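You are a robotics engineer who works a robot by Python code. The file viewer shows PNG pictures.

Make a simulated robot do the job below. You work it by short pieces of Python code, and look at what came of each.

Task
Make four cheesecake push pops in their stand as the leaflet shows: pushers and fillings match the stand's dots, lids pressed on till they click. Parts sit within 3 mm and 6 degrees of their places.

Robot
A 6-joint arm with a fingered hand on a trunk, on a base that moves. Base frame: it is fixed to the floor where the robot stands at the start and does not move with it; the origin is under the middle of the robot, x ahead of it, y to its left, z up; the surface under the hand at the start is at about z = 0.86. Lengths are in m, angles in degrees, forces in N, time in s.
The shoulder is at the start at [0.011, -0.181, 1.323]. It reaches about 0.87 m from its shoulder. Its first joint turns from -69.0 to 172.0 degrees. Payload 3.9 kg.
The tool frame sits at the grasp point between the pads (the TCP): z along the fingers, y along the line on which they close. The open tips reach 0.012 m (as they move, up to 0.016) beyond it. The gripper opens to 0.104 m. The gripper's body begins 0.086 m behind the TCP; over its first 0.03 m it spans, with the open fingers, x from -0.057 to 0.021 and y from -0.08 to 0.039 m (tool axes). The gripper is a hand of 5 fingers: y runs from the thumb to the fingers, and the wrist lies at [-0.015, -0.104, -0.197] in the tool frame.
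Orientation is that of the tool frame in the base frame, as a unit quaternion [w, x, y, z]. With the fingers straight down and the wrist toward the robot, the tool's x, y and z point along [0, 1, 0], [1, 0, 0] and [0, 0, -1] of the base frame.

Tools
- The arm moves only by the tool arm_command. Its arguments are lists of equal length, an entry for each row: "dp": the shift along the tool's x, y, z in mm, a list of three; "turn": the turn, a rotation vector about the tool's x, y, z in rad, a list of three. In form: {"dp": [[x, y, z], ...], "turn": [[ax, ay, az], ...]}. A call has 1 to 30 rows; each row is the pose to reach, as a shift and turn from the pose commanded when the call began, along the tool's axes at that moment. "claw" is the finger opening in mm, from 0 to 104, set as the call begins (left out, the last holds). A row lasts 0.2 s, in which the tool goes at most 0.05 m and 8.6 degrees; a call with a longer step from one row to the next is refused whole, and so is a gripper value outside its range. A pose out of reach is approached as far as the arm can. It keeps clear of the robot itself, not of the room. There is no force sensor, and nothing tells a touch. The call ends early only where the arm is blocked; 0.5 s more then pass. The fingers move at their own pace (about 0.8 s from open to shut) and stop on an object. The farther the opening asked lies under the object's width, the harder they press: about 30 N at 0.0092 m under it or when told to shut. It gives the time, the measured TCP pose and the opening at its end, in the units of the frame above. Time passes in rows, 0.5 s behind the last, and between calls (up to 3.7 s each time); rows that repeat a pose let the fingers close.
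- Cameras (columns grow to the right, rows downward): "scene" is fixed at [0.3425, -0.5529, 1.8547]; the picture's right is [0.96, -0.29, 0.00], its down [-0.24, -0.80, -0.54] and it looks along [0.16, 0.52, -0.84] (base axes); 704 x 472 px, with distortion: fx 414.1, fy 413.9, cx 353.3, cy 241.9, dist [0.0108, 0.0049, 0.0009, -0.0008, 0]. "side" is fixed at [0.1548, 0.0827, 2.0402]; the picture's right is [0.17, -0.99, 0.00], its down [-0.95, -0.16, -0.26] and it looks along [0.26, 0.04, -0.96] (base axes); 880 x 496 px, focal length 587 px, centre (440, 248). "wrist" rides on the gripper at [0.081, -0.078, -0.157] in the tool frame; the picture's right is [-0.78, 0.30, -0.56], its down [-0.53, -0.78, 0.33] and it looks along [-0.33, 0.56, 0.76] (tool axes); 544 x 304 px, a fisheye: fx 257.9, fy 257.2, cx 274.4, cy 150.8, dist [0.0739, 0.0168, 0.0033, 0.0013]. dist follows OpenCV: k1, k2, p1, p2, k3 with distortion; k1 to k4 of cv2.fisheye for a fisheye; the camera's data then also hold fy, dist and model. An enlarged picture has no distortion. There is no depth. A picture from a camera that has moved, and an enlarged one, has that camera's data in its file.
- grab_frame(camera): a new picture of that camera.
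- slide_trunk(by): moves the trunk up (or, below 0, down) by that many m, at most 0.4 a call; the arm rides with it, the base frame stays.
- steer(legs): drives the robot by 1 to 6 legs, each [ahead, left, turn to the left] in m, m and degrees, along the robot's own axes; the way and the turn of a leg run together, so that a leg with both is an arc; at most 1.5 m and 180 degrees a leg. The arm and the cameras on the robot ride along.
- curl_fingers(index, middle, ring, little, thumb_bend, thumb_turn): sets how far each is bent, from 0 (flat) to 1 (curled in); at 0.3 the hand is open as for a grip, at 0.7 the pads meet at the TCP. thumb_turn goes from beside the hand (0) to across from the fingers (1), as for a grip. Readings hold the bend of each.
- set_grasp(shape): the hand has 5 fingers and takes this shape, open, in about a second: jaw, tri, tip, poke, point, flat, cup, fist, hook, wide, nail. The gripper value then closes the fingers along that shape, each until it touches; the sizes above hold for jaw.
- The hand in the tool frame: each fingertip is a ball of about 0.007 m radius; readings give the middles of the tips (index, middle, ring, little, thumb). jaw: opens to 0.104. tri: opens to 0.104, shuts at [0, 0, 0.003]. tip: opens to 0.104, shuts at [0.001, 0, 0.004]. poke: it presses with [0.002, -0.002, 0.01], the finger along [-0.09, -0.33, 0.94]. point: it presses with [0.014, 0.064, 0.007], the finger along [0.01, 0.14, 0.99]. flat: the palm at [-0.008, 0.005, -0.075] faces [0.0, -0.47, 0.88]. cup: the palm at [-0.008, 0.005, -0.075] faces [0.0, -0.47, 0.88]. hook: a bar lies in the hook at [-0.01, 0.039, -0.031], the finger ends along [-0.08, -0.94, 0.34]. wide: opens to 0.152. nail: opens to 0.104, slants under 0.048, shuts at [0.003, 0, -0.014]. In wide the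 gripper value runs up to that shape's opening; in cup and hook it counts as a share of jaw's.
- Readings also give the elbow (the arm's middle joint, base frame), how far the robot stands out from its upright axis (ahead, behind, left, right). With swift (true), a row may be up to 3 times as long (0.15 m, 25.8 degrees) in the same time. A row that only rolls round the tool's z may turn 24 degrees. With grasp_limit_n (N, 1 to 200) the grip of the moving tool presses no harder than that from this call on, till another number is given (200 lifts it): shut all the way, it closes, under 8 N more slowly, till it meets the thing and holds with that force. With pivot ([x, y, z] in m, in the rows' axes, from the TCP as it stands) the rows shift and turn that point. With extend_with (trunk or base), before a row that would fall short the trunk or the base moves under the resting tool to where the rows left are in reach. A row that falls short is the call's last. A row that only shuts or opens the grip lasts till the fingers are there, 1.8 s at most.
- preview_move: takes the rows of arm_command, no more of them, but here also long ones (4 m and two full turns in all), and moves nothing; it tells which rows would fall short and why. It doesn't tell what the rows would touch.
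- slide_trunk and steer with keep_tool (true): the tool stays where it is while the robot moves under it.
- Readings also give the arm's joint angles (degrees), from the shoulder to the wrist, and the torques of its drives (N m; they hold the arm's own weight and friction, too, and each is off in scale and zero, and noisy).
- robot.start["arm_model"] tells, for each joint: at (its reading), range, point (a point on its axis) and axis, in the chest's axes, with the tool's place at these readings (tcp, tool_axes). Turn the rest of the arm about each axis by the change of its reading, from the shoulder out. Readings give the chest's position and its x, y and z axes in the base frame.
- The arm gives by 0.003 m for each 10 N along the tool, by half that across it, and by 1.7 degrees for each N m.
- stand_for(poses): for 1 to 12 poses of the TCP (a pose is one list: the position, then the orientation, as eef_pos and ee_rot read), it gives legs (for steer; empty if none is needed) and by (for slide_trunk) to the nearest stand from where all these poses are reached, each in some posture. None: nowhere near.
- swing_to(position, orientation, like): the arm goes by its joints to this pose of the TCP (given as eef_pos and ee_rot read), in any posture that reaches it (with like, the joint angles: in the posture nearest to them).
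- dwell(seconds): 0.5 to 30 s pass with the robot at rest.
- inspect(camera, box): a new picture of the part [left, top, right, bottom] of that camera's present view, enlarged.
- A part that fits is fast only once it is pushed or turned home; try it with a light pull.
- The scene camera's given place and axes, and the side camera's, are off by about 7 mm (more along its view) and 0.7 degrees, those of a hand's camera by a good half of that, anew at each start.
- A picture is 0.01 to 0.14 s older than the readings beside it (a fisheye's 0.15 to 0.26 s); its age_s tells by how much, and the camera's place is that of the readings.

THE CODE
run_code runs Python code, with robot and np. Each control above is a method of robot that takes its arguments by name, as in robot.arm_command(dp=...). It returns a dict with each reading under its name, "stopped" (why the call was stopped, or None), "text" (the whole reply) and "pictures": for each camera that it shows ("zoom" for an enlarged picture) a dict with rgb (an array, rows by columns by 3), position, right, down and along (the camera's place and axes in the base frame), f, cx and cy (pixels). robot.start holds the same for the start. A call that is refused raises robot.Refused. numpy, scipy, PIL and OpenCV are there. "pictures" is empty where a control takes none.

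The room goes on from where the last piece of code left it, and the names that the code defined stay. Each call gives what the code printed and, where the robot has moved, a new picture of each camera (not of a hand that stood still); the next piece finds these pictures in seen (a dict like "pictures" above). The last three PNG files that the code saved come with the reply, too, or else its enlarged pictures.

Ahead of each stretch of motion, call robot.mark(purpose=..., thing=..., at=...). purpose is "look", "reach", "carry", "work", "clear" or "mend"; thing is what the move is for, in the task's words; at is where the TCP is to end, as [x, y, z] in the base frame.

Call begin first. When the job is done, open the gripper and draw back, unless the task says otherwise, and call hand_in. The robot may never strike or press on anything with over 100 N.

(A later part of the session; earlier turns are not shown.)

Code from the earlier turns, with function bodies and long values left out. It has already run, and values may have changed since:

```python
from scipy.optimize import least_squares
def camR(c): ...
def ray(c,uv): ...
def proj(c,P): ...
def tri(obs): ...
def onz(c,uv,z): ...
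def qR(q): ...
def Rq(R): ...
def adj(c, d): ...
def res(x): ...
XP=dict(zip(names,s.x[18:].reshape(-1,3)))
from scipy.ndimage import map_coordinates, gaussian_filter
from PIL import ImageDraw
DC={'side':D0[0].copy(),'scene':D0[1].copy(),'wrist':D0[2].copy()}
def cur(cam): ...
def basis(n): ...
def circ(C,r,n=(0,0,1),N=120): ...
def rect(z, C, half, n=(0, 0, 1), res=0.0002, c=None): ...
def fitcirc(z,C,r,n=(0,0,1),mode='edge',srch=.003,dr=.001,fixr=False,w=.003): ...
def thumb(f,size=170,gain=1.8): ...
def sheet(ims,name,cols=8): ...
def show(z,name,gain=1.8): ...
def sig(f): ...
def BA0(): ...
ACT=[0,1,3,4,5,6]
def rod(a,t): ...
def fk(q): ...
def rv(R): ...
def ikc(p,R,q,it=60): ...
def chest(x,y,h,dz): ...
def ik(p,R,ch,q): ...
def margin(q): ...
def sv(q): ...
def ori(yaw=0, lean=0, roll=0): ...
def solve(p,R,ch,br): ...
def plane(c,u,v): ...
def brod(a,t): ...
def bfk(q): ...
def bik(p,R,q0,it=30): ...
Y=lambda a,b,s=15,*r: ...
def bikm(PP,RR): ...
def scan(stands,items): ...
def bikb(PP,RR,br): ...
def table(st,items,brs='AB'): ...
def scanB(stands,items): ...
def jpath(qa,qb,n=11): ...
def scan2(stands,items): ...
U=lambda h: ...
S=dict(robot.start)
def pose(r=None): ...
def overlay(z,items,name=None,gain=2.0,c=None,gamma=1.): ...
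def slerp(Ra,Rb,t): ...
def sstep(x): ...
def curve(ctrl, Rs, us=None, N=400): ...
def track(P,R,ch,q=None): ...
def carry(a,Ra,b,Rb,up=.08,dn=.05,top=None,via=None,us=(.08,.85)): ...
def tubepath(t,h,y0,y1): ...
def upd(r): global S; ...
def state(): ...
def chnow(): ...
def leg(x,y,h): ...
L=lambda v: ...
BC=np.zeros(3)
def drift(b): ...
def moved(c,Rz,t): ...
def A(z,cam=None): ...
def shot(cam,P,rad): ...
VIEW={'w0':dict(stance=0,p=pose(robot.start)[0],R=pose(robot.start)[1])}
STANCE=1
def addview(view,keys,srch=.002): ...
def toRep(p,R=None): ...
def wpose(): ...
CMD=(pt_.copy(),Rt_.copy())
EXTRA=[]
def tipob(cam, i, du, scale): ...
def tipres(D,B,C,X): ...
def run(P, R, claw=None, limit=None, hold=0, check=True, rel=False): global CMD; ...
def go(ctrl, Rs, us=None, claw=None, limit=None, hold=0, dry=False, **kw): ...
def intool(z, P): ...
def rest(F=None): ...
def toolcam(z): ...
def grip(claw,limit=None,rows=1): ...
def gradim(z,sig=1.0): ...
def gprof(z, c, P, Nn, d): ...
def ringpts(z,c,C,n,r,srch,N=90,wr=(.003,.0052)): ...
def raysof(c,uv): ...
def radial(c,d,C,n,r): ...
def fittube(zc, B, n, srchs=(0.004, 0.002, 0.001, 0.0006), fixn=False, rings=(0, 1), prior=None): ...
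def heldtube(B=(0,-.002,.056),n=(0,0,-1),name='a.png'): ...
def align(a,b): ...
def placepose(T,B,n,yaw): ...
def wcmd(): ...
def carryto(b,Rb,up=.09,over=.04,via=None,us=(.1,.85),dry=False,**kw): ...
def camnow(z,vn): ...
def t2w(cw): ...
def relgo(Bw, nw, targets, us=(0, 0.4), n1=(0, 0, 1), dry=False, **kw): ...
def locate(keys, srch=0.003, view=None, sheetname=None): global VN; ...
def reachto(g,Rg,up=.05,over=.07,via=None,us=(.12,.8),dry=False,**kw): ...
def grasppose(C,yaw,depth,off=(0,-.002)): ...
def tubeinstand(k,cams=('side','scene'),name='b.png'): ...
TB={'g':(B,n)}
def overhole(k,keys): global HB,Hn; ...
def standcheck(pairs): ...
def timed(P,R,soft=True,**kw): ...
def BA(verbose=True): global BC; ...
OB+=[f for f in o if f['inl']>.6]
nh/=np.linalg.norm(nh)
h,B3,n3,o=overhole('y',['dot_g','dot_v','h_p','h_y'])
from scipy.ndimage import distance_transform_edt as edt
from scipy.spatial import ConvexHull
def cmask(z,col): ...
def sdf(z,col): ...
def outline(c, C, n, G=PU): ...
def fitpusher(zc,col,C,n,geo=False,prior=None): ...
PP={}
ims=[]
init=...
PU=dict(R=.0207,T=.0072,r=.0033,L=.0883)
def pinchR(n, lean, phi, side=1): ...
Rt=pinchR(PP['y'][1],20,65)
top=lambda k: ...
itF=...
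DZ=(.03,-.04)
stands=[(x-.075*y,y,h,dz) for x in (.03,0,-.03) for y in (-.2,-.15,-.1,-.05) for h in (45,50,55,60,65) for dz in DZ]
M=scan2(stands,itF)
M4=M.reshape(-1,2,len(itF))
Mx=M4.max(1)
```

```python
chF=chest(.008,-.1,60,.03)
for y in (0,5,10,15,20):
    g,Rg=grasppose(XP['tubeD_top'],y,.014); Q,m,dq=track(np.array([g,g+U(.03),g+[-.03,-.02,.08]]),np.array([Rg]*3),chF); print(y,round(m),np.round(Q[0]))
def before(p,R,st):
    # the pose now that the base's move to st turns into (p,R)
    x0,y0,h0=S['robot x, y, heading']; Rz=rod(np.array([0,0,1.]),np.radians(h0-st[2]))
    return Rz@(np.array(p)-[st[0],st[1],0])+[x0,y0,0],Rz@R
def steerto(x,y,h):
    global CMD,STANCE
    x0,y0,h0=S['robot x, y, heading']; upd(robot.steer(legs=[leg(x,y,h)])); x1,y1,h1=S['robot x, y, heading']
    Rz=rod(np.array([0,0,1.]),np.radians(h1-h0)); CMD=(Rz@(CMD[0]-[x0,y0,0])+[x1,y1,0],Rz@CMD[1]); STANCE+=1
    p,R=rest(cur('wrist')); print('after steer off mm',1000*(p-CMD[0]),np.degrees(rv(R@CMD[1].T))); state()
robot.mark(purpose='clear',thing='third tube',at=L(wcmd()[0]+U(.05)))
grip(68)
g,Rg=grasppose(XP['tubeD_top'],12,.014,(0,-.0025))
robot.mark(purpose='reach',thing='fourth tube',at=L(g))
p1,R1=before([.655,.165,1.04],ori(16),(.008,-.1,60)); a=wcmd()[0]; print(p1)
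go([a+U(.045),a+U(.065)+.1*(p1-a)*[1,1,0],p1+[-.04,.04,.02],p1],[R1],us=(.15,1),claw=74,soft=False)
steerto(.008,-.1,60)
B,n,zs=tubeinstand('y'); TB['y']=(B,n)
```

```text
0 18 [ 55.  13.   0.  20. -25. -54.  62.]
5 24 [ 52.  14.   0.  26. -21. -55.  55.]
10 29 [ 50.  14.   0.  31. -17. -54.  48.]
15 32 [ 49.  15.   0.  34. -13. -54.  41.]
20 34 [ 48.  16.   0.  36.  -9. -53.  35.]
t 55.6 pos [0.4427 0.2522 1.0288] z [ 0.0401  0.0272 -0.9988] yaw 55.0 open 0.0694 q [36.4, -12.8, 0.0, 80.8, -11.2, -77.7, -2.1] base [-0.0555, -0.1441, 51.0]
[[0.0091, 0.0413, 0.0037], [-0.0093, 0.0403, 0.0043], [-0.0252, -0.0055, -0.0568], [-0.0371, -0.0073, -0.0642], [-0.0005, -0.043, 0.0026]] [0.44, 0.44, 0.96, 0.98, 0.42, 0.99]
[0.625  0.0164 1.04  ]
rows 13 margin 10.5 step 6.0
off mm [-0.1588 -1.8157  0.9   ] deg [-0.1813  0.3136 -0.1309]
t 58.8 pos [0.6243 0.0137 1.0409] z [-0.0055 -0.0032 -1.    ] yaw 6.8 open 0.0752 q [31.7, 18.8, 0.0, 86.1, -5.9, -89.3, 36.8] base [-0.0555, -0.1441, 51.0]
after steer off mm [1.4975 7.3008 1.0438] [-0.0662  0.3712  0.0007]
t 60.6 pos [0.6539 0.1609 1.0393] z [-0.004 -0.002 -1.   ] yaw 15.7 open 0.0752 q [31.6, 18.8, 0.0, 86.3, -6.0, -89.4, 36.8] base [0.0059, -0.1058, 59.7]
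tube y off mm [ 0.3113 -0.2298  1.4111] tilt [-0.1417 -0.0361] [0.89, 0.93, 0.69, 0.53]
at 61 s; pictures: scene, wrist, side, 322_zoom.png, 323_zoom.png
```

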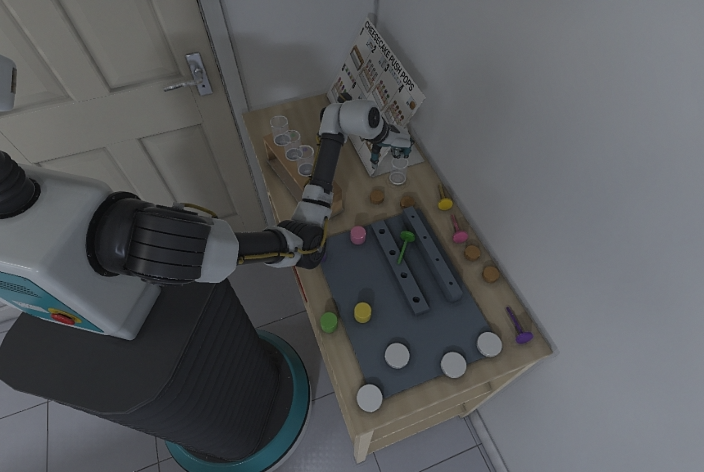

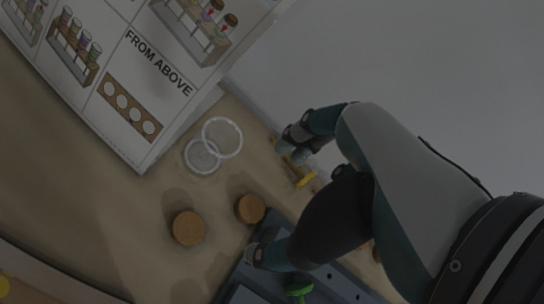

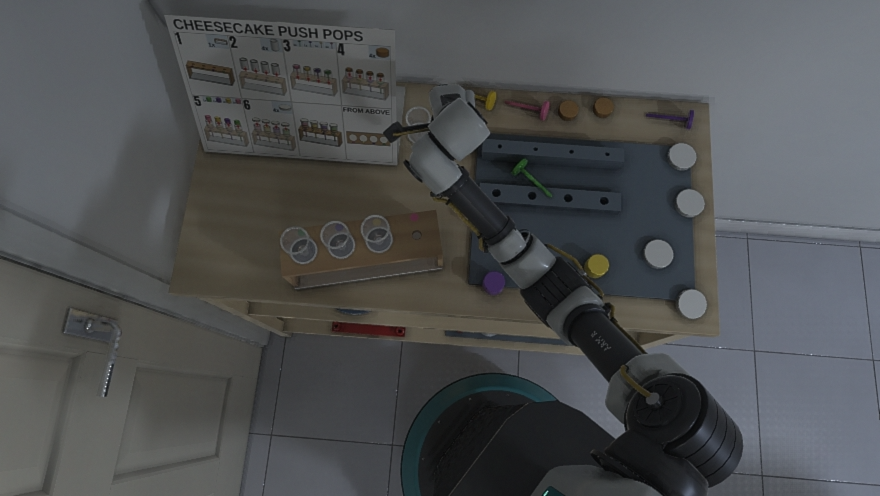

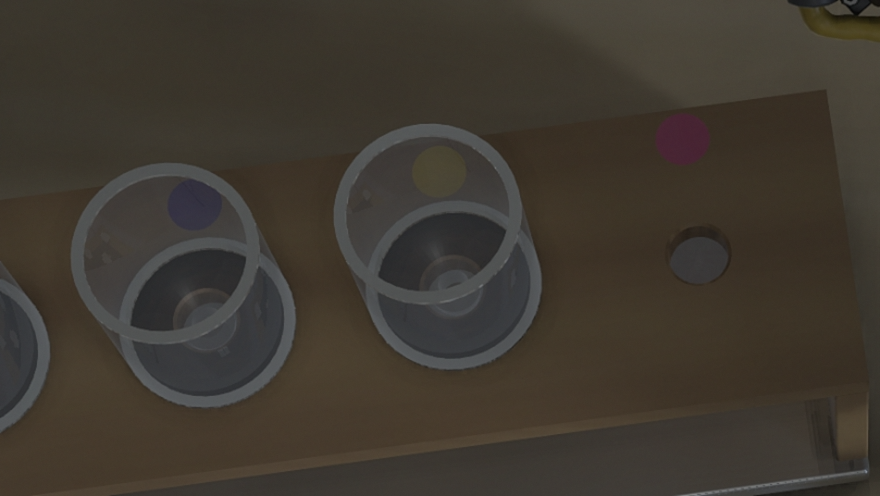

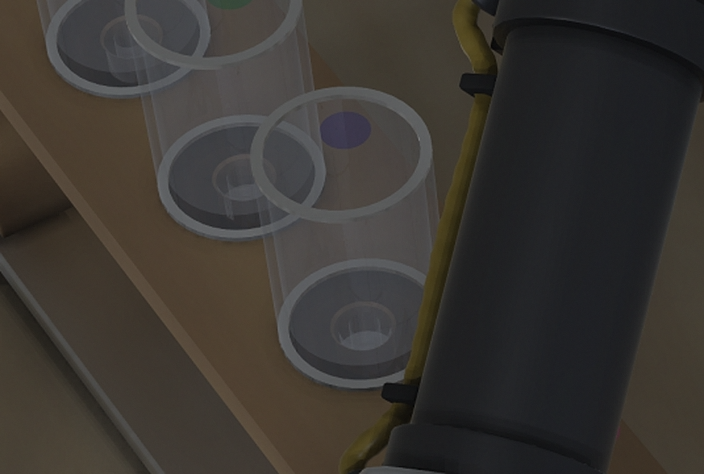

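```python
def resync(prev=np.zeros(3)):
    global CMD
    p,R=rest(cur('wrist')); CMD=((p+pose()[0])/2-prev,CMD[1])
resync(np.array([0,-.001,.0005])); print(CMD[0])
VN=np.zeros(6)
o=addview('w%d'%len(VIEW),['tubeD_top','tubeD_bot','crust1','crust2','rs1','rs2','dot_p'],srch=.008)
for f in o: print(f['name'],1000*(f['C']-XP[f['name']]),round(f['inl'],2))
sheet([thumb(f) for f in o],'a.png')
```

```text
[0.6546 0.1625 1.0397]
tubeD_top [ 1.4505 -0.2866  0.    ] 0.8
tubeD_bot [ 0.1115 -0.1348  0.    ] 0.88
crust1 [-0.3144 -0.3028  0.    ] 0.77
crust2 [-0.0853 -0.7365  0.    ] 0.76
rs1 [ 1.988  -0.6826  0.    ] 0.55
rs2 [-0.53   -1.2779  0.    ] 1.0
at 61 s; pictures: a.png
```

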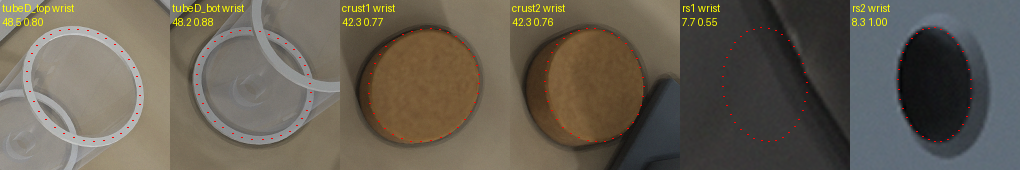

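```python
OB+=[f for f in o if f['name']!='rs1']
EXTRA[:]=[tipres,lambda D,B,C,X:[(X['tubeD_top'][2]-X['tubeD_bot'][2]-X['tubeB_top'][2]+X['tubeB_bot'][2])/.0002]]
s=BA(); print(XP['tubeD_top'],XP['tubeD_bot'],XP['crust1'])
g,Rg=grasppose(XP['tubeD_top'],12,.014,(0,-.0025))
a=wcmd()[0]
go([g+[-.02,-.015,.075],g+U(.045),g],[Rg],us=(0,.6),v=.025)
HB,Hn,z=heldtube((0,-.002,.056),(0,0,-1))
```

```text
rms 0.5792170734595132
wrist [-2.3726 -0.0952 -0.71    2.169  -5.1219 -2.7728]
sd wrist [0.5801 0.5293 1.1989 1.32   1.2461 1.3041]
drift [[-0.0218  0.0031 -0.0449]
 [ 0.715   0.8796  0.7154]
 [ 1.4463  0.5628  4.3183]]
view noise ['w0', 'w1', 'w10', 'w11', 'w13', 'w2', 'w3', 'w4', 'w6', 'w9'] 
 [[ 0.2787 -0.1092 -0.5861  0.0742 -0.5755  0.6509]
 [ 0.6594 -0.3533 -0.1675  1.2952  1.2075  0.3298]
 [-1.3154 -0.1101 -0.1501 -0.1878 -0.7418  0.1791]
 [ 0.1681  0.9467  0.6878 -1.0213  0.5127  0.1573]
 [-0.5271  0.2827  0.8624  0.4543  0.3449  0.0709]
 [ 0.6701  0.0141 -0.21   -0.9466 -0.1281 -1.7401]
 [ 0.4703 -1.3663  0.5577  0.8683 -0.4205  0.2525]
 [ 0.2163  1.6367 -1.4117 -0.2974  0.0926  0.4543]
 [ 0.9364 -0.2114 -0.3052 -0.1891 -0.4118 -0.61  ]
 [-0.2888 -0.5938 -0.2054  0.4809 -0.386  -0.3141]]
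[0.7198 0.2247 0.9468] [0.7197 0.2248 0.8766] [0.6351 0.1734 0.8801]
rows 10 margin 27.9 step 9.1
off mm [-1.0483 -1.2794 -1.1283] deg [-0.1221  0.3947 -0.146 ]
t 62.9 pos [0.7207 0.2224 0.9317] z [-0.0069 -0.0021 -1.    ] yaw 11.6 open 0.0752 q [50.1, 14.0, 0.0, 33.0, -16.5, -55.8, 45.5] base [0.0058, -0.1059, 59.7]
held: lower ring [ 1.8432 -0.8245 58.6758] tilt deg [-0.0386 -0.5197] inliers [0.81, 0.71]
at 63 s; pictures: scene, wrist, side, a.png
```

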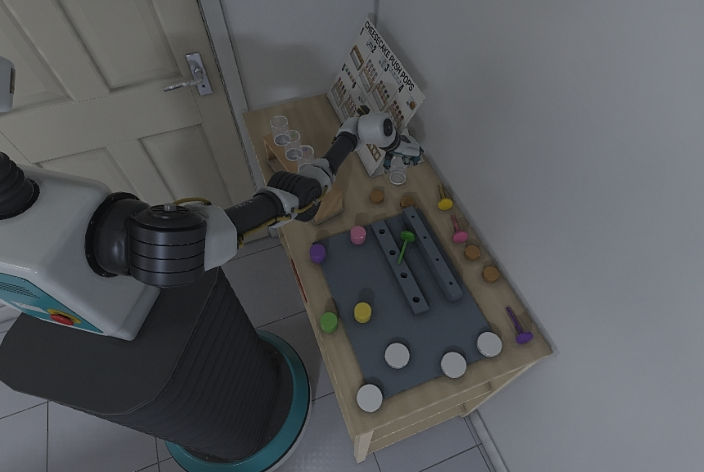

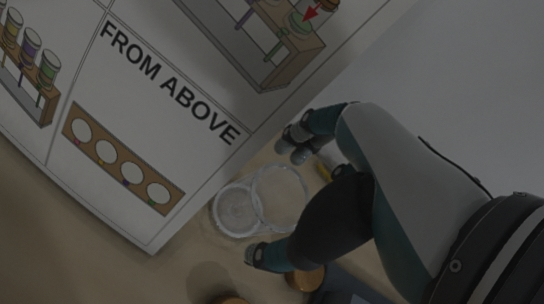

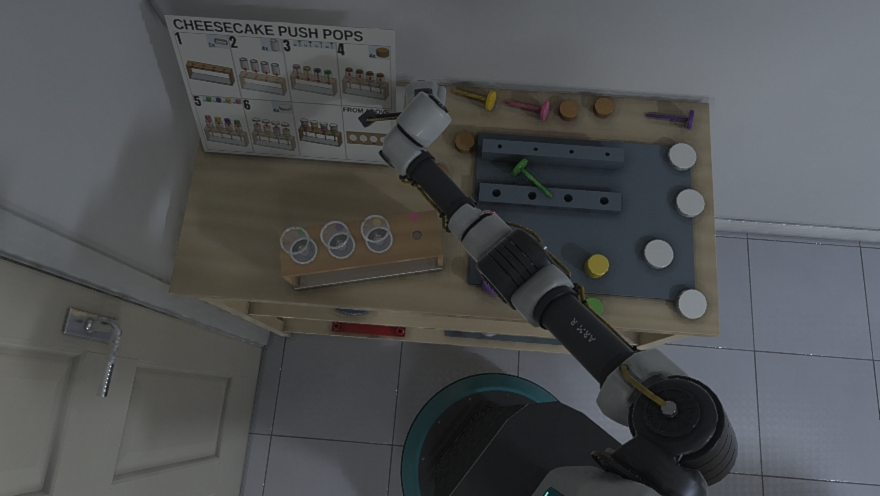

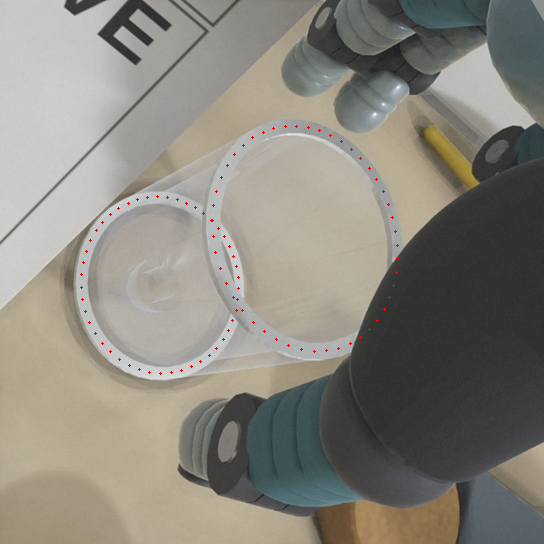

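```python
grip(0,7)
HB,Hn,z=heldtube(HB,Hn)
ZS=XP['dot_g'][2]
b,Rb=placepose(np.r_[XP['h_p'][:2],ZS+.025],HB,Hn+[-.012,0,0],50)
robot.mark(purpose='carry',thing='fourth tube to the pink dot',at=L(b-U(.023)))
P,R,Q=carryto(b,Rb,up=.11,over=.035,dry=True,us=(.25,.9),via=[np.array([.6,.185,1.085])]); print(np.round(np.c_[P*1000,Q[:,ACT]]).astype(int))
carryto(b,Rb,up=.11,over=.035,us=(.25,.9),via=[np.array([.6,.185,1.085])])
h,B3,n3,o=overhole('p',['dot_g','dot_v','dot_y','dot_p','h_p','crust1'])
```

```text
t 64.6 pos [0.7219 0.2234 0.9307] z [-0.0069 -0.0021 -1.    ] yaw 11.6 open 0.0435 q [50.4, 14.0, 0.0, 32.5, -16.5, -55.5, 45.6] base [0.0058, -0.1059, 59.7]
[[0.0091, 0.0257, 0.0042], [-0.0087, 0.0265, 0.0041], [-0.0248, -0.007, -0.058], [-0.0358, -0.0078, -0.0644], [-0.0007, -0.0337, 0.0028]] [0.55, 0.55, 0.97, 0.98, 0.51, 1.0]
held: lower ring [ 1.1581 -1.8638 56.8494] tilt deg [-0.4401 -2.0862] inliers [0.78, 0.52]
rows 15 margin 10.2 step 13.5 [  20.    1.    0.  115.   -6. -101.    7.]
[[ 722  224  941   51   14   33  -16  -56   45]
 [ 721  224  957   50   14   37  -15  -59   44]
 [ 720  223  981   49   15   43  -14  -64   42]
 [ 714  222 1012   49   15   51  -13  -71   40]
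 [ 692  217 1041   45   15   63  -11  -79   37]
 [ 660  206 1060   40   15   77   -8  -86   32]
 [ 628  195 1072   36   16   88   -4  -92   26]
 [ 596  189 1081   33   15   97   -1  -97   22]
 [ 561  187 1086   30   13  104    1 -100   17]
 [ 524  189 1086   28   10  109    1 -103   12]
 [ 493  189 1082   26    5  113   -2 -105    8]
 [ 474  186 1072   23    2  116   -5 -104    7]
 [ 468  185 1058   21    1  116   -6 -102    7]
 [ 467  185 1052   21    1  115   -6 -101    7]
 [ 467  185 1052   20    1  115   -6 -101    7]]
rows 15 margin 10.2 step 13.5
off mm [-0.7965 -2.2495  1.3737] deg [-0.0562  0.0179  0.007 ]
t 67.9 pos [0.4664 0.1828 1.0532] z [-0.0088 -0.0415 -0.9991] yaw 49.7 open 0.0432 q [20.7, 0.2, 0.0, 115.7, -6.6, -101.9, 6.2] base [0.0058, -0.1059, 59.7]
held: lower ring [ 1.0925 -1.2362 57.8346] tilt deg [-0.1787 -1.7074] inliers [0.73, 0.58]
located by [('dot_g', 0.59), ('dot_v', 0.99), ('dot_y', 0.94), ('dot_p', 0.48), ('h_p', 0.58), ('crust1', 0.57)] shift [ 1.2 -1.  -1.6 -0.1  0.6  2.2] res 1.2
wrist [ 0.9782 -0.4187 28.2558] [-0.4537  0.8706]
both [ 0.6191 -0.8536 27.1354] [0.2121 1.1997] [0.66, 0.2, 0.12, 0.4]
at 68 s; pictures: scene, wrist, side, a.png, b.png
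```

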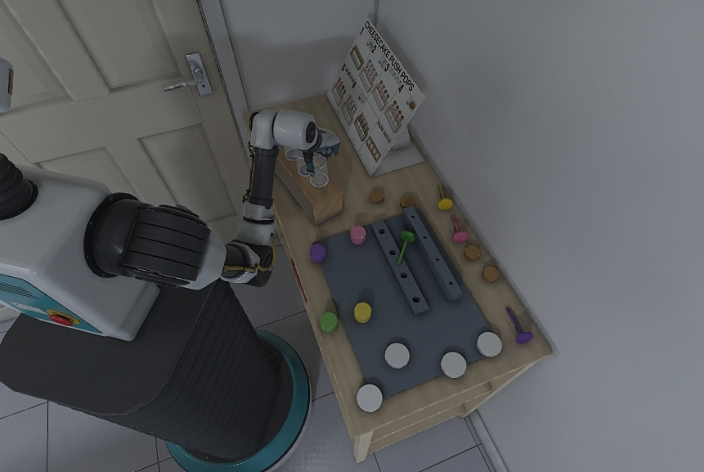

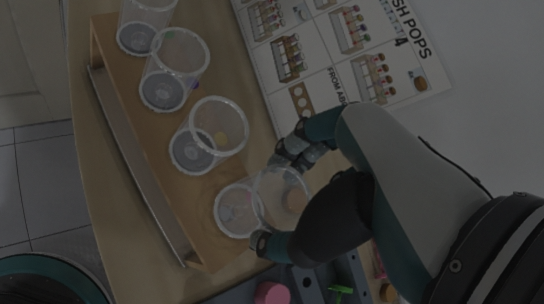

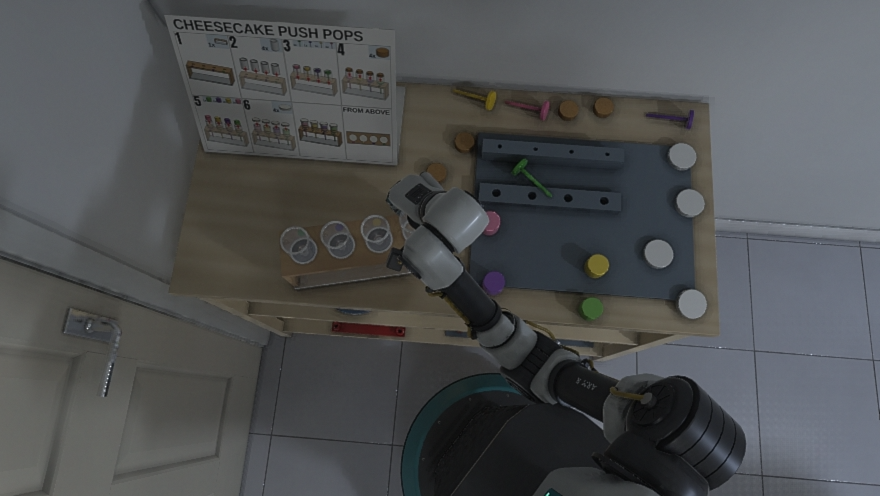

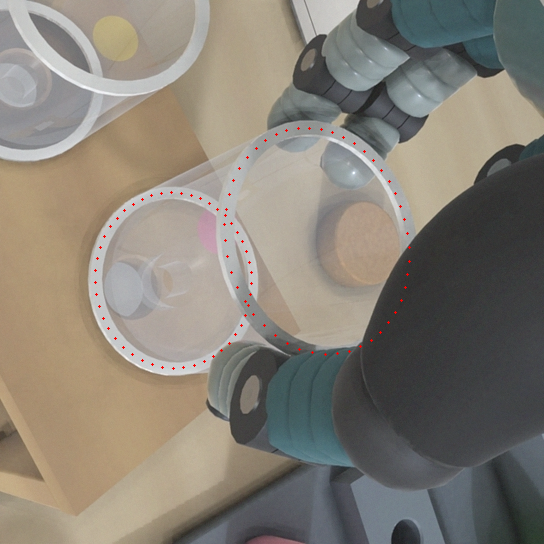

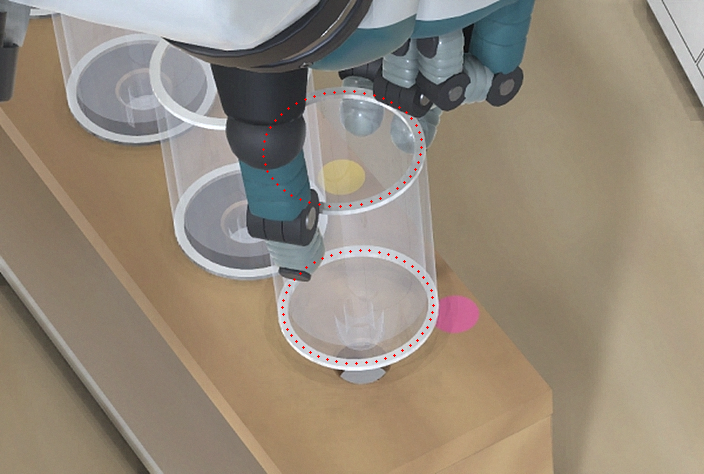

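```python
Bq=h+np.array([.7,-.7,26.8])/1000; nq=np.array([0,np.radians(.8),1]); nq/=np.linalg.norm(nq)
relgo(Bq,nq,[h+U(.022),h+U(.019),h+U(.012),h+U(.0015)],us=(0,.25),v=.005,v0=.004,v1=.003,acc=.002)
h,B3,n3,o=overhole('p',['dot_g','dot_v','dot_y','dot_p','h_p','rb1'])
```

```text
rows 8 margin 14.4 step 1.0
off mm [-0.8962 -2.1849  1.1276] deg [-0.1213  0.3621 -0.0005]
t 69.9 pos [0.4656 0.1828 1.0277] z [-0.0148 -0.0287 -0.9995] yaw 49.8 open 0.0424 q [17.4, 0.3, 0.0, 114.6, -6.0, -97.1, 7.1] base [0.0058, -0.1059, 59.7]
held: lower ring [ 0.468  -1.1504 57.874 ] tilt deg [-0.0064 -1.8461] inliers [0.8, 0.63]
located by [('dot_g', 0.8), ('dot_v', 0.98), ('dot_y', 0.78), ('dot_p', 0.88), ('h_p', 0.78), ('rb1', 0.98)] shift [ 0.9  0.2 -0.3 -0.3 -0.3  3.3] res 0.4
wrist [ 0.507 -0.805  2.018] [-0.469   0.2701]
both [ 0.159  -0.7251  2.3146] [-0.3279 -0.0396] [0.57, 0.48, 0.68, 0.5]
at 70 s; pictures: scene, wrist, side, a.png, b.png
```

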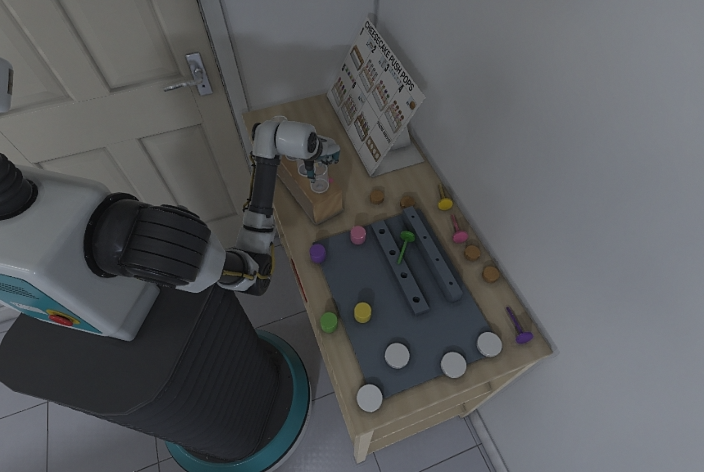

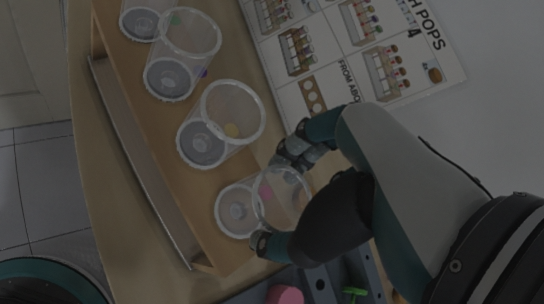

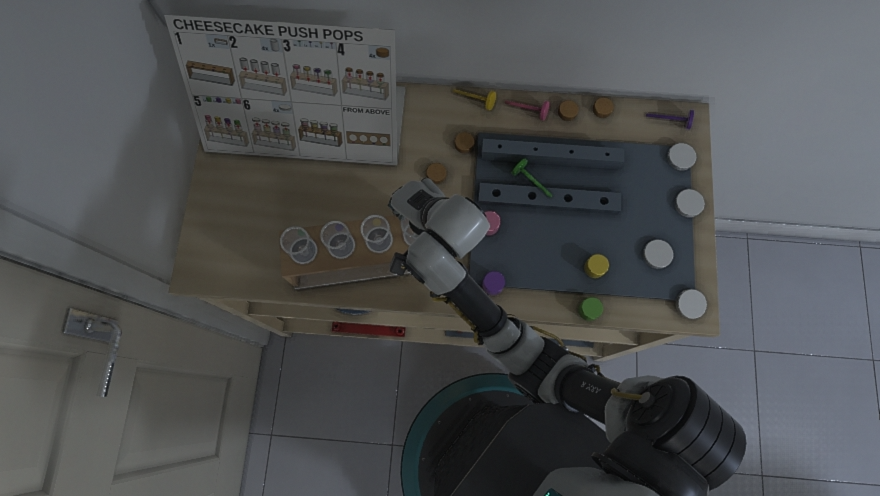

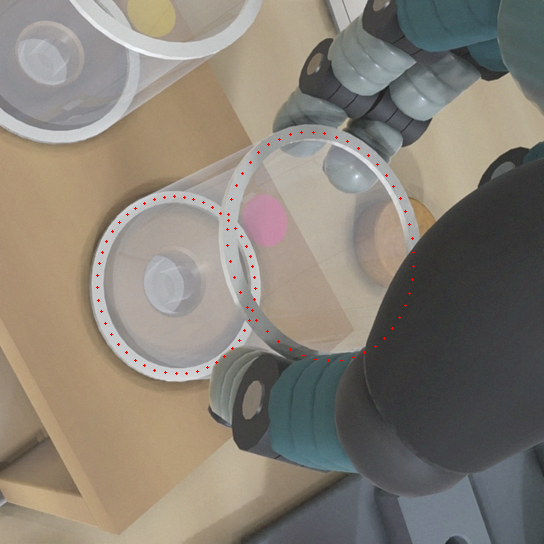

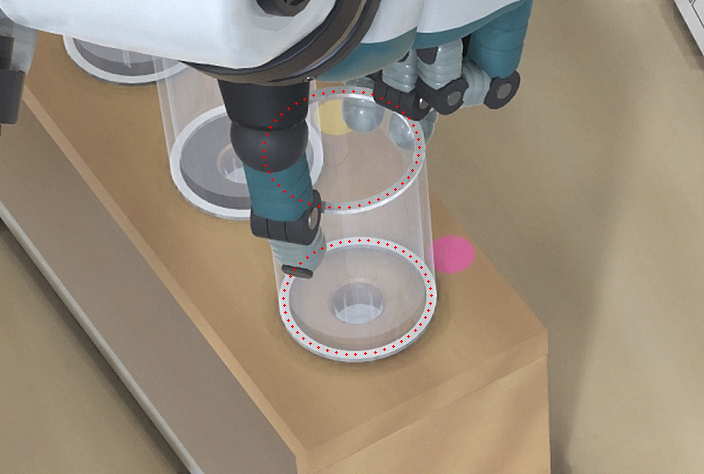

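```python
OB+=[f for f in o if f['inl']>.7]; s=BA(False); print(BC*1000,DC['wrist']*1000)
robot.mark(purpose='clear',thing='fourth tube',at=L(wcmd()[0]+U(.05)))
grip(68)
CMD=(CMD[0]+[-.0003,-.0008,.0005],CMD[1])
C,n=PP['p']; Rp=pinchR(n,15,68)
p1=C+np.array([-.065,0,.085]); a=wcmd()[0]
robot.mark(purpose='reach',thing='pink pusher',at=L(C))
go([a+U(.045),a+U(.065)+.1*(p1-a)*[1,1,0],p1+[-.06,.03,.04],p1],[Rp],us=(.15,1),soft=False)
upd(robot.set_grasp(shape='tip')); state(); print(S['fingertips'],S['bend'])
B,n_,zs=tubeinstand('p'); TB['p']=(B,n_)
cur('wrist'); zf=robot.inspect(camera='wrist',box=[225,70,400,300])['pictures']['zoom']; zf['cam']='wrist'
overlay(zf,[('ball',t,.007) for t in np.array(S['fingertips'])[[0,4]]],'a.png',gain=2.5,gamma=.8,c=toolcam(zf))
p,R=wcmd(); z1=shot('scene',p+U(.03),.1); z2=shot('side',p+U(.03),.1); show(z1,'b.png',2); show(z2,'c.png',2)
```

```text
[1.5326 0.388  3.0871] [-2.3213 -0.048  -0.8626  2.3821 -5.3264 -2.6246]
t 72.0 pos [0.4642 0.1833 1.0274] z [-0.0122 -0.0275 -0.9995] yaw 49.9 open 0.0693 q [17.4, 0.3, 0.0, 114.4, -6.0, -96.9, 7.1] base [0.0058, -0.1059, 59.7]
[[0.009, 0.041, 0.0043], [-0.0085, 0.0412, 0.0045], [-0.0247, -0.0066, -0.0557], [-0.036, -0.0078, -0.062], [0.0, -0.0419, 0.0038]] [0.44, 0.44, 0.95, 0.96, 0.43, 0.99]
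rows 15 margin 9.8 step 9.9
off mm [ 0.0154 -0.3776  1.3322] deg [0.0225 0.2394 0.2091]
t 75.4 pos [ 0.7468 -0.0378  0.9707] z [ 0.2674  0.1273 -0.9551] yaw -8.5 open 0.0694 q [-4.0, 46.7, 0.0, 91.1, -2.7, -64.2, 84.5] base [0.0058, -0.1059, 59.7]
t 76.3 pos [ 0.7465 -0.0378  0.9708] z [ 0.2687  0.1258 -0.955 ] yaw -8.5 open 0.0999 q [-4.0, 46.6, 0.0, 91.1, -2.8, -64.2, 84.5] base [0.0058, -0.1059, 59.7]
[[0.0016, 0.0593, 0.0021], [-0.01, -0.0026, -0.044], [-0.0247, -0.0066, -0.0557], [-0.036, -0.0078, -0.062], [-0.0001, -0.0582, 0.001]] [0.3, 0.91, 0.95, 0.96, 0.18, 1.0]
tube p off mm [-0.7228 -0.9851  1.6065] tilt [-0.0585 -0.0081] [0.88, 0.92, 0.87, 0.59]
at 76 s; pictures: scene, wrist, side, a.png, b.png, c.png
```

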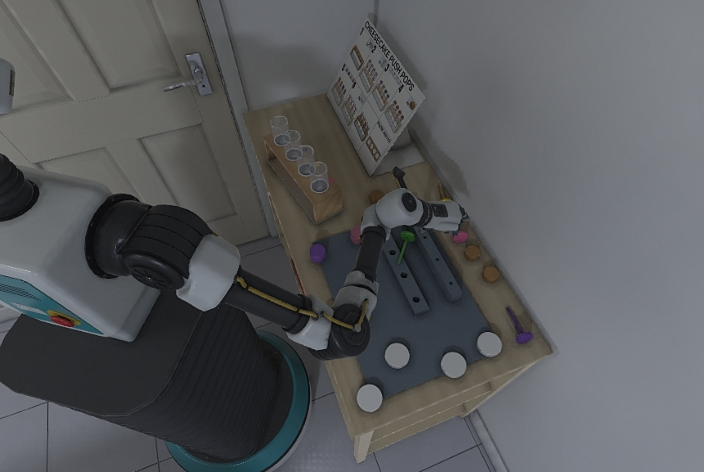

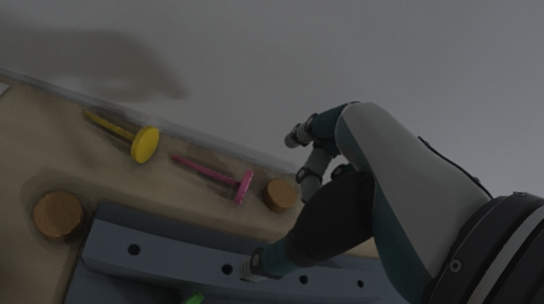

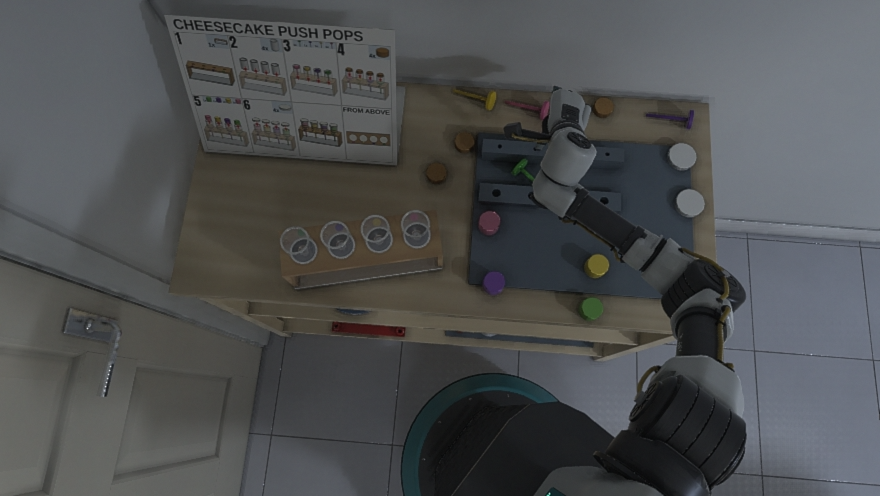

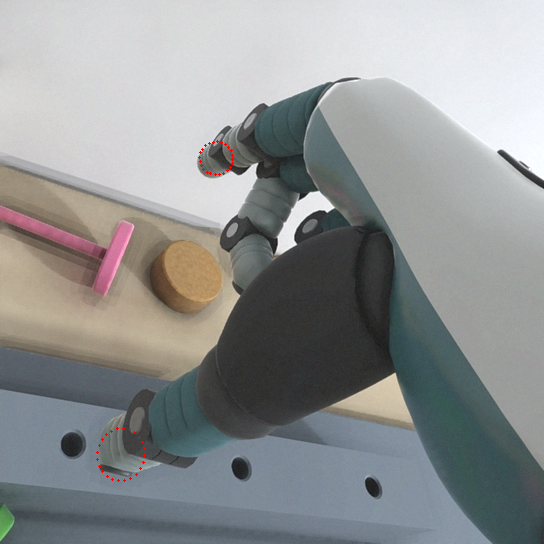

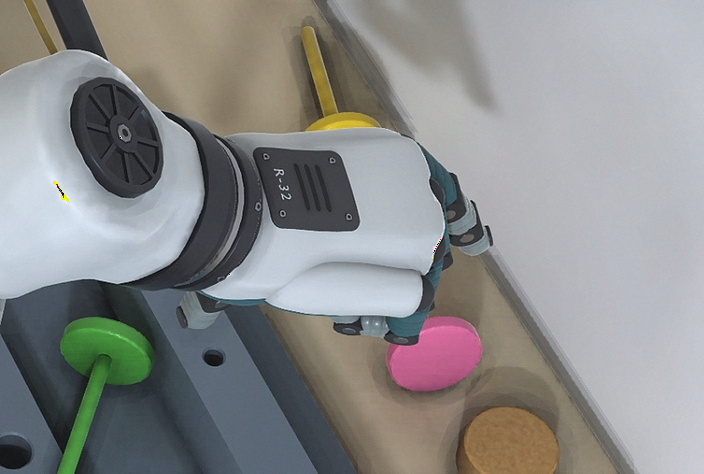

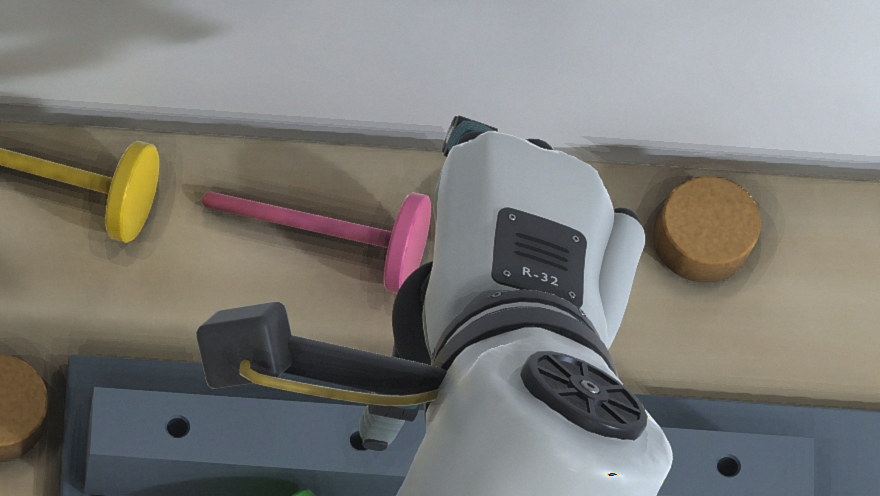

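```python
ct=toolcam(zf)
def onx(c,uv,x):
    o_,d=ray(c,uv); return o_+d*(x-o_[0])/d[0]
print('index DIP',onx(ct,(219,140),.011),'PIP',onx(ct,(251,122),.014),'thumb IP',onx(ct,(137,420),.010),'middle DIP',onx(ct,(232,229),-.002),'ring DIP',onx(ct,(311,226),-.017))
cw,o=locate(['rs1','rs2','rs4','crust2','crust3'],.004); OB+=[f for f in o if f['inl']>.7]
pw,Rw_=t2w(cw); print('tool',pw,'cmd',wcmd()[0])
cs_=A(z1)
for nme,uv,x in (('PIP',(452,213),-.004),('DIP',(471,238),-.005),('little PIP',(402,338),-.052),('little DIP',(349,330),-.048)):
    o_,d=ray(cs_,uv); o_=Rw_.T@(o_-pw); d=Rw_.T@d; print(nme,o_+d*(x-o_[0])/d[0])
def pusherviews(col,cams,C,n,name='a.png',geo=False,prior=None):
    zc=[]
    for cam in cams:
        q=shot(cam,C+n*.035,.068); zc.append((q,A(q)))
    C,n,G,inl=fitpusher(zc,col,C,n,geo=geo,prior=prior); ims=[]
    for q,c in zc:
        im=overlay(q,[],gain=2); d=ImageDraw.Draw(im); uv,v=outline(c,C,n,G)
        for u in uv[v]: d.point(tuple(u),fill=(255,0,0) if col!='p' else (0,255,255)); d.point((u[0]+1,u[1]),fill=(255,0,0) if col!='p' else (0,255,255))
        w,hh=im.size; ims.append(im.crop((w//2-270,hh//2-270,w//2+270,hh//2+270)))
    sheet(ims,name,3); print(col,'disc',C,'axis',n,'inl',inl,G if geo else ''); return C,n,zc
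print(PP['p'],PP['y'])
Cp,np_,zc=pusherviews('p',['wrist','side'],*PP['p'],geo=True)
Cy,ny,zc=pusherviews('y',['wrist','side'],*PP['y'],name='b.png')
```

```text
index DIP [ 0.011   0.0543 -0.0133] PIP [ 0.014   0.0472 -0.0379] thumb IP [ 0.01   -0.0519 -0.0205] middle DIP [-0.002   0.0181 -0.0199] ring DIP [-0.017   0.0213 -0.0424]
located by [('rs1', 0.93), ('rs2', 1.0), ('rs4', 1.0), ('crust2', 0.8), ('crust3', 0.95)] shift [-1.  -0.4 -0.8  0.3 -0.6 -0.7] res 0.4
tool [ 0.7484 -0.035   0.9704] cmd [ 0.7484 -0.0363  0.9694]
PIP [-0.004   0.0472 -0.0464]
DIP [-0.005   0.0554 -0.018 ]
little PIP [-0.052   0.014  -0.0495]
little DIP [-0.048  -0.0059 -0.0617]
(array([ 0.8134, -0.0363,  0.8844]), array([ 0.1991,  0.9575, -0.2088])) (array([0.8186, 0.0827, 0.8839]), array([ 0.2422,  0.948 , -0.2066]))
p disc [ 0.8131 -0.0358  0.8856] axis [ 0.2035  0.9553 -0.2145] inl 0.88 {'R': np.float64(0.020479910246689312), 'T': np.float64(0.007059084241099926), 'r': np.float64(0.003280167568185992), 'L': np.float64(0.08837042061656415)}
y disc [0.8193 0.0833 0.8837] axis [ 0.2363  0.9517 -0.1961] inl 0.65
at 76 s; pictures: a.png, b.png
```

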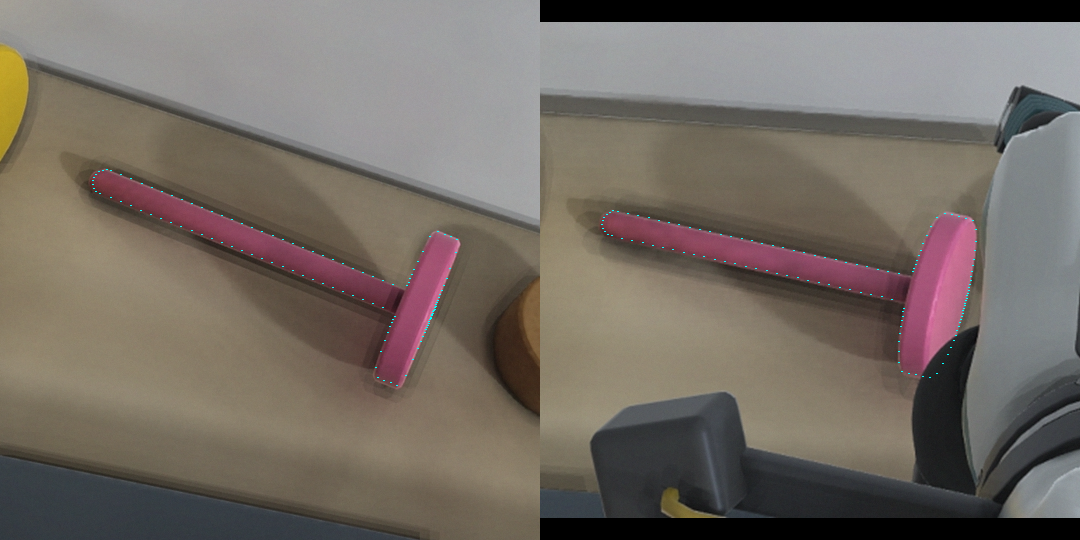

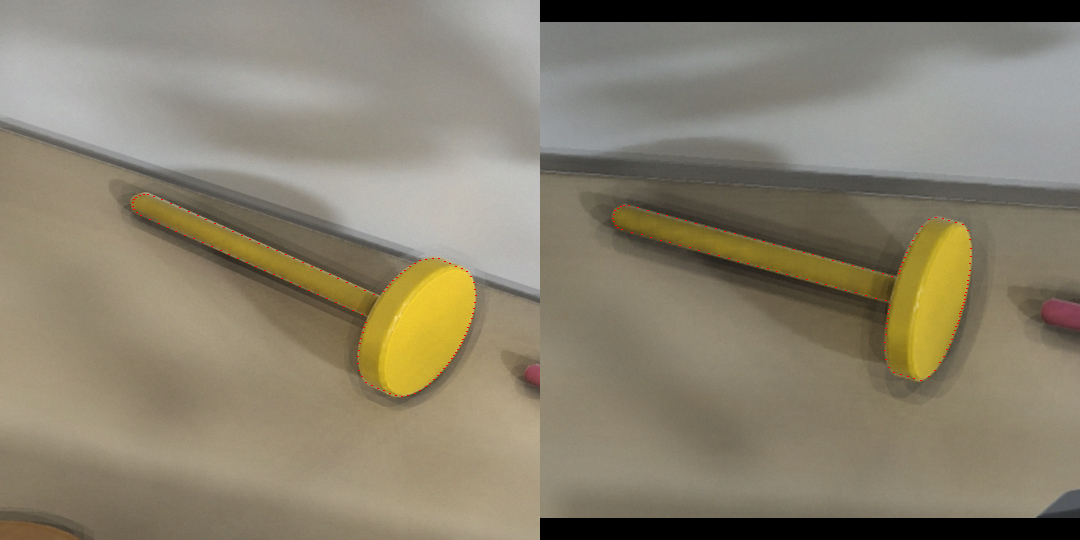

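```python
PP['p']=(Cp*[1,1,0]+[0,0,.8848],np_); PP['y']=((Cy+PP['y'][0])/2+[0,0,.0005],(ny+PP['y'][1])/np.linalg.norm(ny+PP['y'][1]))
ZT=.8635
def handspheres(op,shape='tip'):
    yt=op/2+.0075; s=[]
    fx=[.001] if shape=='tip' else [.0087,-.0087]
    for x in fx:
        yp=.030+.29*yt; s+=[(x,yt,.0035,.007),(x+.001,(2*yt+yp)/3+.001,-.013,.0085),(x+.003,yp,-.039,.0095),(x+.005,(yp+.026)/2,-.06,.011)]
    if shape=='tip': s+=[(-.01,.018,-.02,.009),(-.012,.033,-.04,.01),(-.01,-.003,-.044,.007)]
    s+=[(-.025,.021,-.042,.009),(-.028,.031,-.055,.01),(-.047,.014,-.05,.01),(-.046,.02,-.075,.012)]
    s+=[(0,-yt,.003,.007),(0,-yt*.62-.016,-.019,.0095),(0,-yt*.35-.03,-.045,.013),(0,-.05,-.07,.02),(0,-.055,-.1,.023)]
    for x in (-.036,-.016,.002):
        s+=[(x,.017,-.09,.022),(x,-.008,-.11,.022),(x,-.035,-.125,.025)]
    s+=[(-.015,-.06,-.14,.04),(.03,-.085,-.165,.012),(.055,-.082,-.162,.012),(.085,-.083,-.165,.026)]
    return np.array(s)
TY=np.radians(4.72); RT=rod(np.array([0,0,1.]),TY)
SY=np.arctan2(*(XP['h_g']-XP['h_p'])[1::-1])-np.pi/2; RS=rod(np.array([0,0,1.]),SY)
def sbox(P,c,R,h):
    q=np.abs((P-c)@R)-h; return np.linalg.norm(np.maximum(q,0),axis=-1)+np.minimum(q.max(-1),0)
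def scyl(P,top,r,hh):
    a=np.linalg.norm(P[...,:2]-top[:2],axis=-1)-r; b=np.abs(P[...,2]-top[2]+hh/2)-hh/2
    return np.hypot(np.maximum(a,0),np.maximum(b,0))+np.minimum(np.maximum(a,b),0)
def scap(P,a,b,r):
    t=np.clip(((P-a)@(b-a))/((b-a)@(b-a)),0,1); return np.linalg.norm(P-a-t[...,None]*(b-a),axis=-1)-r
GONE=set(); LIDDED=set()
def envdist(P,skip=()):
    d={}
    d['wall']=(np.array([.922,-.5,0])-P)@RT[:,0]
    d['table']=sbox(P,np.array([.6,.137,ZT-.4]),RT,np.array([.262,.555,.4]))
    d['tray']=sbox(P,np.array([.59,-.135,ZT]),RT,np.array([.165,.225,.007]))
    d['rail big']=sbox(P,(XP['rb1']+XP['rb4'])/2*[1,1,0]+[0,0,.87],RT,np.array([.018,.146,.017]))
    d['rail small']=sbox(P,(XP['rs1']+XP['rs4'])/2*[1,1,0]+[0,0,.87],RT,np.array([.016,.146,.041]))
    d['stand']=sbox(P,(XP['h_g']+XP['h_p'])/2*[1,1,0]+[0,0,.916],RS,np.array([.047,.152,.0535]))
    lf=np.array([np.cos(np.radians(28.5)),0,-np.sin(np.radians(28.5))]); RL=RT@np.c_[lf,[0,1,0],np.cross(lf,[0,1,0])]
    d['leaflet']=sbox(P,np.array([.716,.266,1.0])+RT[:,1]*.23,RL,np.array([.004,.23,.152]))
    for k,(B,n) in TB.items(): d['tube '+k]=scyl(P,B+U(.0715+.003*(k in LIDDED)),.029 if k in LIDDED else .0255,.073)
    for k in XP:
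        if k in GONE: continue
        if k.startswith('crust'): d[k]=scyl(P,XP[k],.021,.018)
        elif k.startswith('fill'): d[k]=scyl(P,XP[k],.021,.034)
        elif k.startswith('lid'): d[k]=scyl(P,XP[k],.029,.014)
    for k,(C,n) in PP.items():
        if 'pu'+k not in GONE: d['pu'+k]=np.minimum(scap(P,C,C+n*.089,.0035),np.linalg.norm(P-C,axis=-1)-.021)
    return {k:v for k,v in d.items() if k not in skip}
def clearance(P,R,Q,op,shape='tip',held=None,skip=(),ch=None,top=4,skiphand=(),skipheld=()):
    Rz,t=drift(BC); Pw=P@Rz.T+t; Rw=Rz@R; out=[]
    groups=[('hand',handspheres(op,shape),skiphand)]+([('held',np.array(held),skipheld)] if held is not None else [])
    for nm,s,sk in groups:
        X=Pw[:,None]+np.einsum('nij,kj->nki',Rw,s[:,:3])
        for k,v in envdist(X,tuple(skip)+tuple(sk)).items():
            v=v-s[:,3]; i=np.unravel_index(v.argmin(),v.shape); out.append((round(1000*v.min()),nm,k,'row %d'%i[0],'sph %d'%i[1]))
    c,Rc=ch or chnow(); _,_,ax,pt=bfk(Q); pt=pt@Rc.T+c
    el=pt[:,2]; fa=pt[:,3]; w=pt[:,4]; w5=w-ax[:,4]@Rc.T*.062
    X=np.stack([el,el+.05*ax[:,2]@Rc.T,el-.05*ax[:,2]@Rc.T,fa,(fa+w5)/2,w5,w,pt[:,5],(el+pt[:,1])/2],1); r=np.array([.065,.06,.06,.055,.045,.052,.052,.048,.06])
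    for k,v in envdist(X).items():
        v=v-r; i=np.unravel_index(v.argmin(),v.shape); out.append((round(1000*v.min()),'arm',k,'row %d'%i[0],'sph %d'%i[1]))
    return sorted(out)[:top]
def heldpusher(Ct,nt): return [tuple(Ct+nt*s)+(.0035,) for s in (.03,.05,.07,.089)]+[tuple(q)+(.004,) for q in circ(Ct,.017,nt,8)]
def pushplace(k,Ct,nt,yaw,dz):
    # tool pose with the rod plumb over tube k, the disc's middle dz over the rim; yaw: of the closing axis
    B=TB[k][0]; yv=np.array([0,1.,0]); yv=yv-nt*(yv@nt); yv/=np.linalg.norm(yv); Mt=np.c_[nt,yv,np.cross(nt,yv)]
    yw=np.array([np.cos(np.radians(yaw)),np.sin(np.radians(yaw)),0]); dn=np.array([0,0,-1.]); R=np.c_[dn,yw,np.cross(dn,yw)]@Mt.T
    return B+U(.0713+dz)-R@Ct,R
def pushcarry(a,Ra,b,Rb,start=None):
    h=(b-a)*[1,1,0]
    ctrl=[a,a+[-.003,0,.035],a+[-.025,0,.08],a+.35*h+U(.2),np.r_[b[:2],b[2]+.025]-.2*h,b+U(.02),b]
    return ctrl,[Ra,Rb],(.08,.88)
for col in 'py':
  C,n=PP[col]
  for lean in (5,15):
    for phi in (48,58,68):
        Ra=pinchR(n,lean,phi); Ct=np.array([.0005,0,.0035]); a=C-Ra@Ct; nt=Ra.T@n; row=[]
        for yaw in (50,70,90,110):
            b,Rb=pushplace(col,Ct,nt,yaw,.105); P,R=timed(*curve(*pushcarry(a,Ra,b,Rb))); P=np.r_[P,[b-U(d) for d in (.03,.06,.097)]]; R=np.r_[R,[Rb]*3]
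            Q,m,dq=track(P,R,chnow()); row.append('%d: m%.0f dq%.0f n%d'%(yaw,m,dq,len(P)))
        print(col,lean,phi,row,clearance(a[None],Ra[None],Q[:1],.056,skip=('pu'+col,),top=3))
```

```text
p 5 48 ['50: m-27 dq11 n25', '70: m-35 dq13 n26', '90: m3 dq16 n28', '110: m-43 dq40 n30'] [(11, 'hand', 'table', 'row 0', 'sph 11'), (14, 'hand', 'crust3', 'row 0', 'sph 4'), (23, 'hand', 'rail small', 'row 0', 'sph 14')]
p 5 58 ['50: m-38 dq10 n25', '70: m-63 dq11 n26', '90: m-28 dq15 n28', '110: m5 dq17 n30'] [(12, 'hand', 'table', 'row 0', 'sph 11'), (19, 'hand', 'crust3', 'row 0', 'sph 4'), (26, 'hand', 'wall', 'row 0', 'sph 1')]
p 5 68 ['50: m-37 dq9 n25', '70: m-69 dq10 n26', '90: m-57 dq15 n28', '110: m4 dq17 n30'] [(12, 'hand', 'table', 'row 0', 'sph 11'), (23, 'hand', 'crust3', 'row 0', 'sph 4'), (25, 'hand', 'wall', 'row 0', 'sph 2')]
p 15 48 ['50: m-27 dq13 n24', '70: m-35 dq14 n25', '90: m3 dq16 n27', '110: m-43 dq40 n29'] [(6, 'hand', 'table', 'row 0', 'sph 11'), (10, 'hand', 'rail small', 'row 0', 'sph 14'), (17, 'hand', 'crust3', 'row 0', 'sph 4')]
p 15 58 ['50: m-38 dq11 n24', '70: m-63 dq12 n25', '90: m-28 dq16 n27', '110: m-1 dq13 n29'] [(6, 'hand', 'table', 'row 0', 'sph 11'), (15, 'hand', 'rail small', 'row 0', 'sph 14'), (22, 'hand', 'crust3', 'row 0', 'sph 4')]
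p 15 68 ['50: m-37 dq10 n24', '70: m-69 dq11 n25', '90: m-57 dq16 n27', '110: m4 dq18 n29'] [(6, 'hand', 'table', 'row 0', 'sph 11'), (19, 'hand', 'rail small', 'row 0', 'sph 14'), (26, 'hand', 'crust3', 'row 0', 'sph 4')]
y 5 48 ['50: m-54 dq10 n25', '70: m-74 dq11 n26', '90: m-47 dq11 n28', '110: m6 dq11 n30'] [(11, 'hand', 'table', 'row 0', 'sph 11'), (12, 'hand', 'wall', 'row 0', 'sph 1'), (20, 'hand', 'pup', 'row 0', 'sph 9')]
y 5 58 ['50: m-59 dq10 n25', '70: m-91 dq11 n26', '90: m-84 dq11 n28', '110: m1 dq11 n30'] [(11, 'hand', 'table', 'row 0', 'sph 11'), (11, 'hand', 'wall', 'row 0', 'sph 1'), (28, 'hand', 'pup', 'row 0', 'sph 4')]
y 5 68 ['50: m-55 dq13 n25', '70: m-89 dq13 n26', '90: m-101 dq13 n28', '110: m-24 dq13 n30'] [(10, 'hand', 'wall', 'row 0', 'sph 2'), (11, 'hand', 'table', 'row 0', 'sph 11'), (32, 'hand', 'pup', 'row 0', 'sph 0')]
y 15 48 ['50: m-54 dq11 n24', '70: m-74 dq11 n26', '90: m-47 dq11 n27', '110: m6 dq11 n29'] [(5, 'hand', 'table', 'row 0', 'sph 11'), (13, 'hand', 'wall', 'row 0', 'sph 0'), (20, 'hand', 'rail small', 'row 0', 'sph 14')]
y 15 58 ['50: m-59 dq11 n24', '70: m-91 dq11 n26', '90: m-84 dq11 n27', '110: m1 dq12 n29'] [(5, 'hand', 'table', 'row 0', 'sph 11'), (13, 'hand', 'wall', 'row 0', 'sph 0'), (24, 'hand', 'rail small', 'row 0', 'sph 14')]
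y 15 68 ['50: m-55 dq11 n24', '70: m-89 dq11 n26', '90: m-101 dq12 n27', '110: m-24 dq12 n29'] [(5, 'hand', 'table', 'row 0', 'sph 11'), (13, 'hand', 'wall', 'row 0', 'sph 0'), (28, 'hand', 'rail small', 'row 0', 'sph 14')]
at 76 s; pictures: none, as the robot has not moved
```

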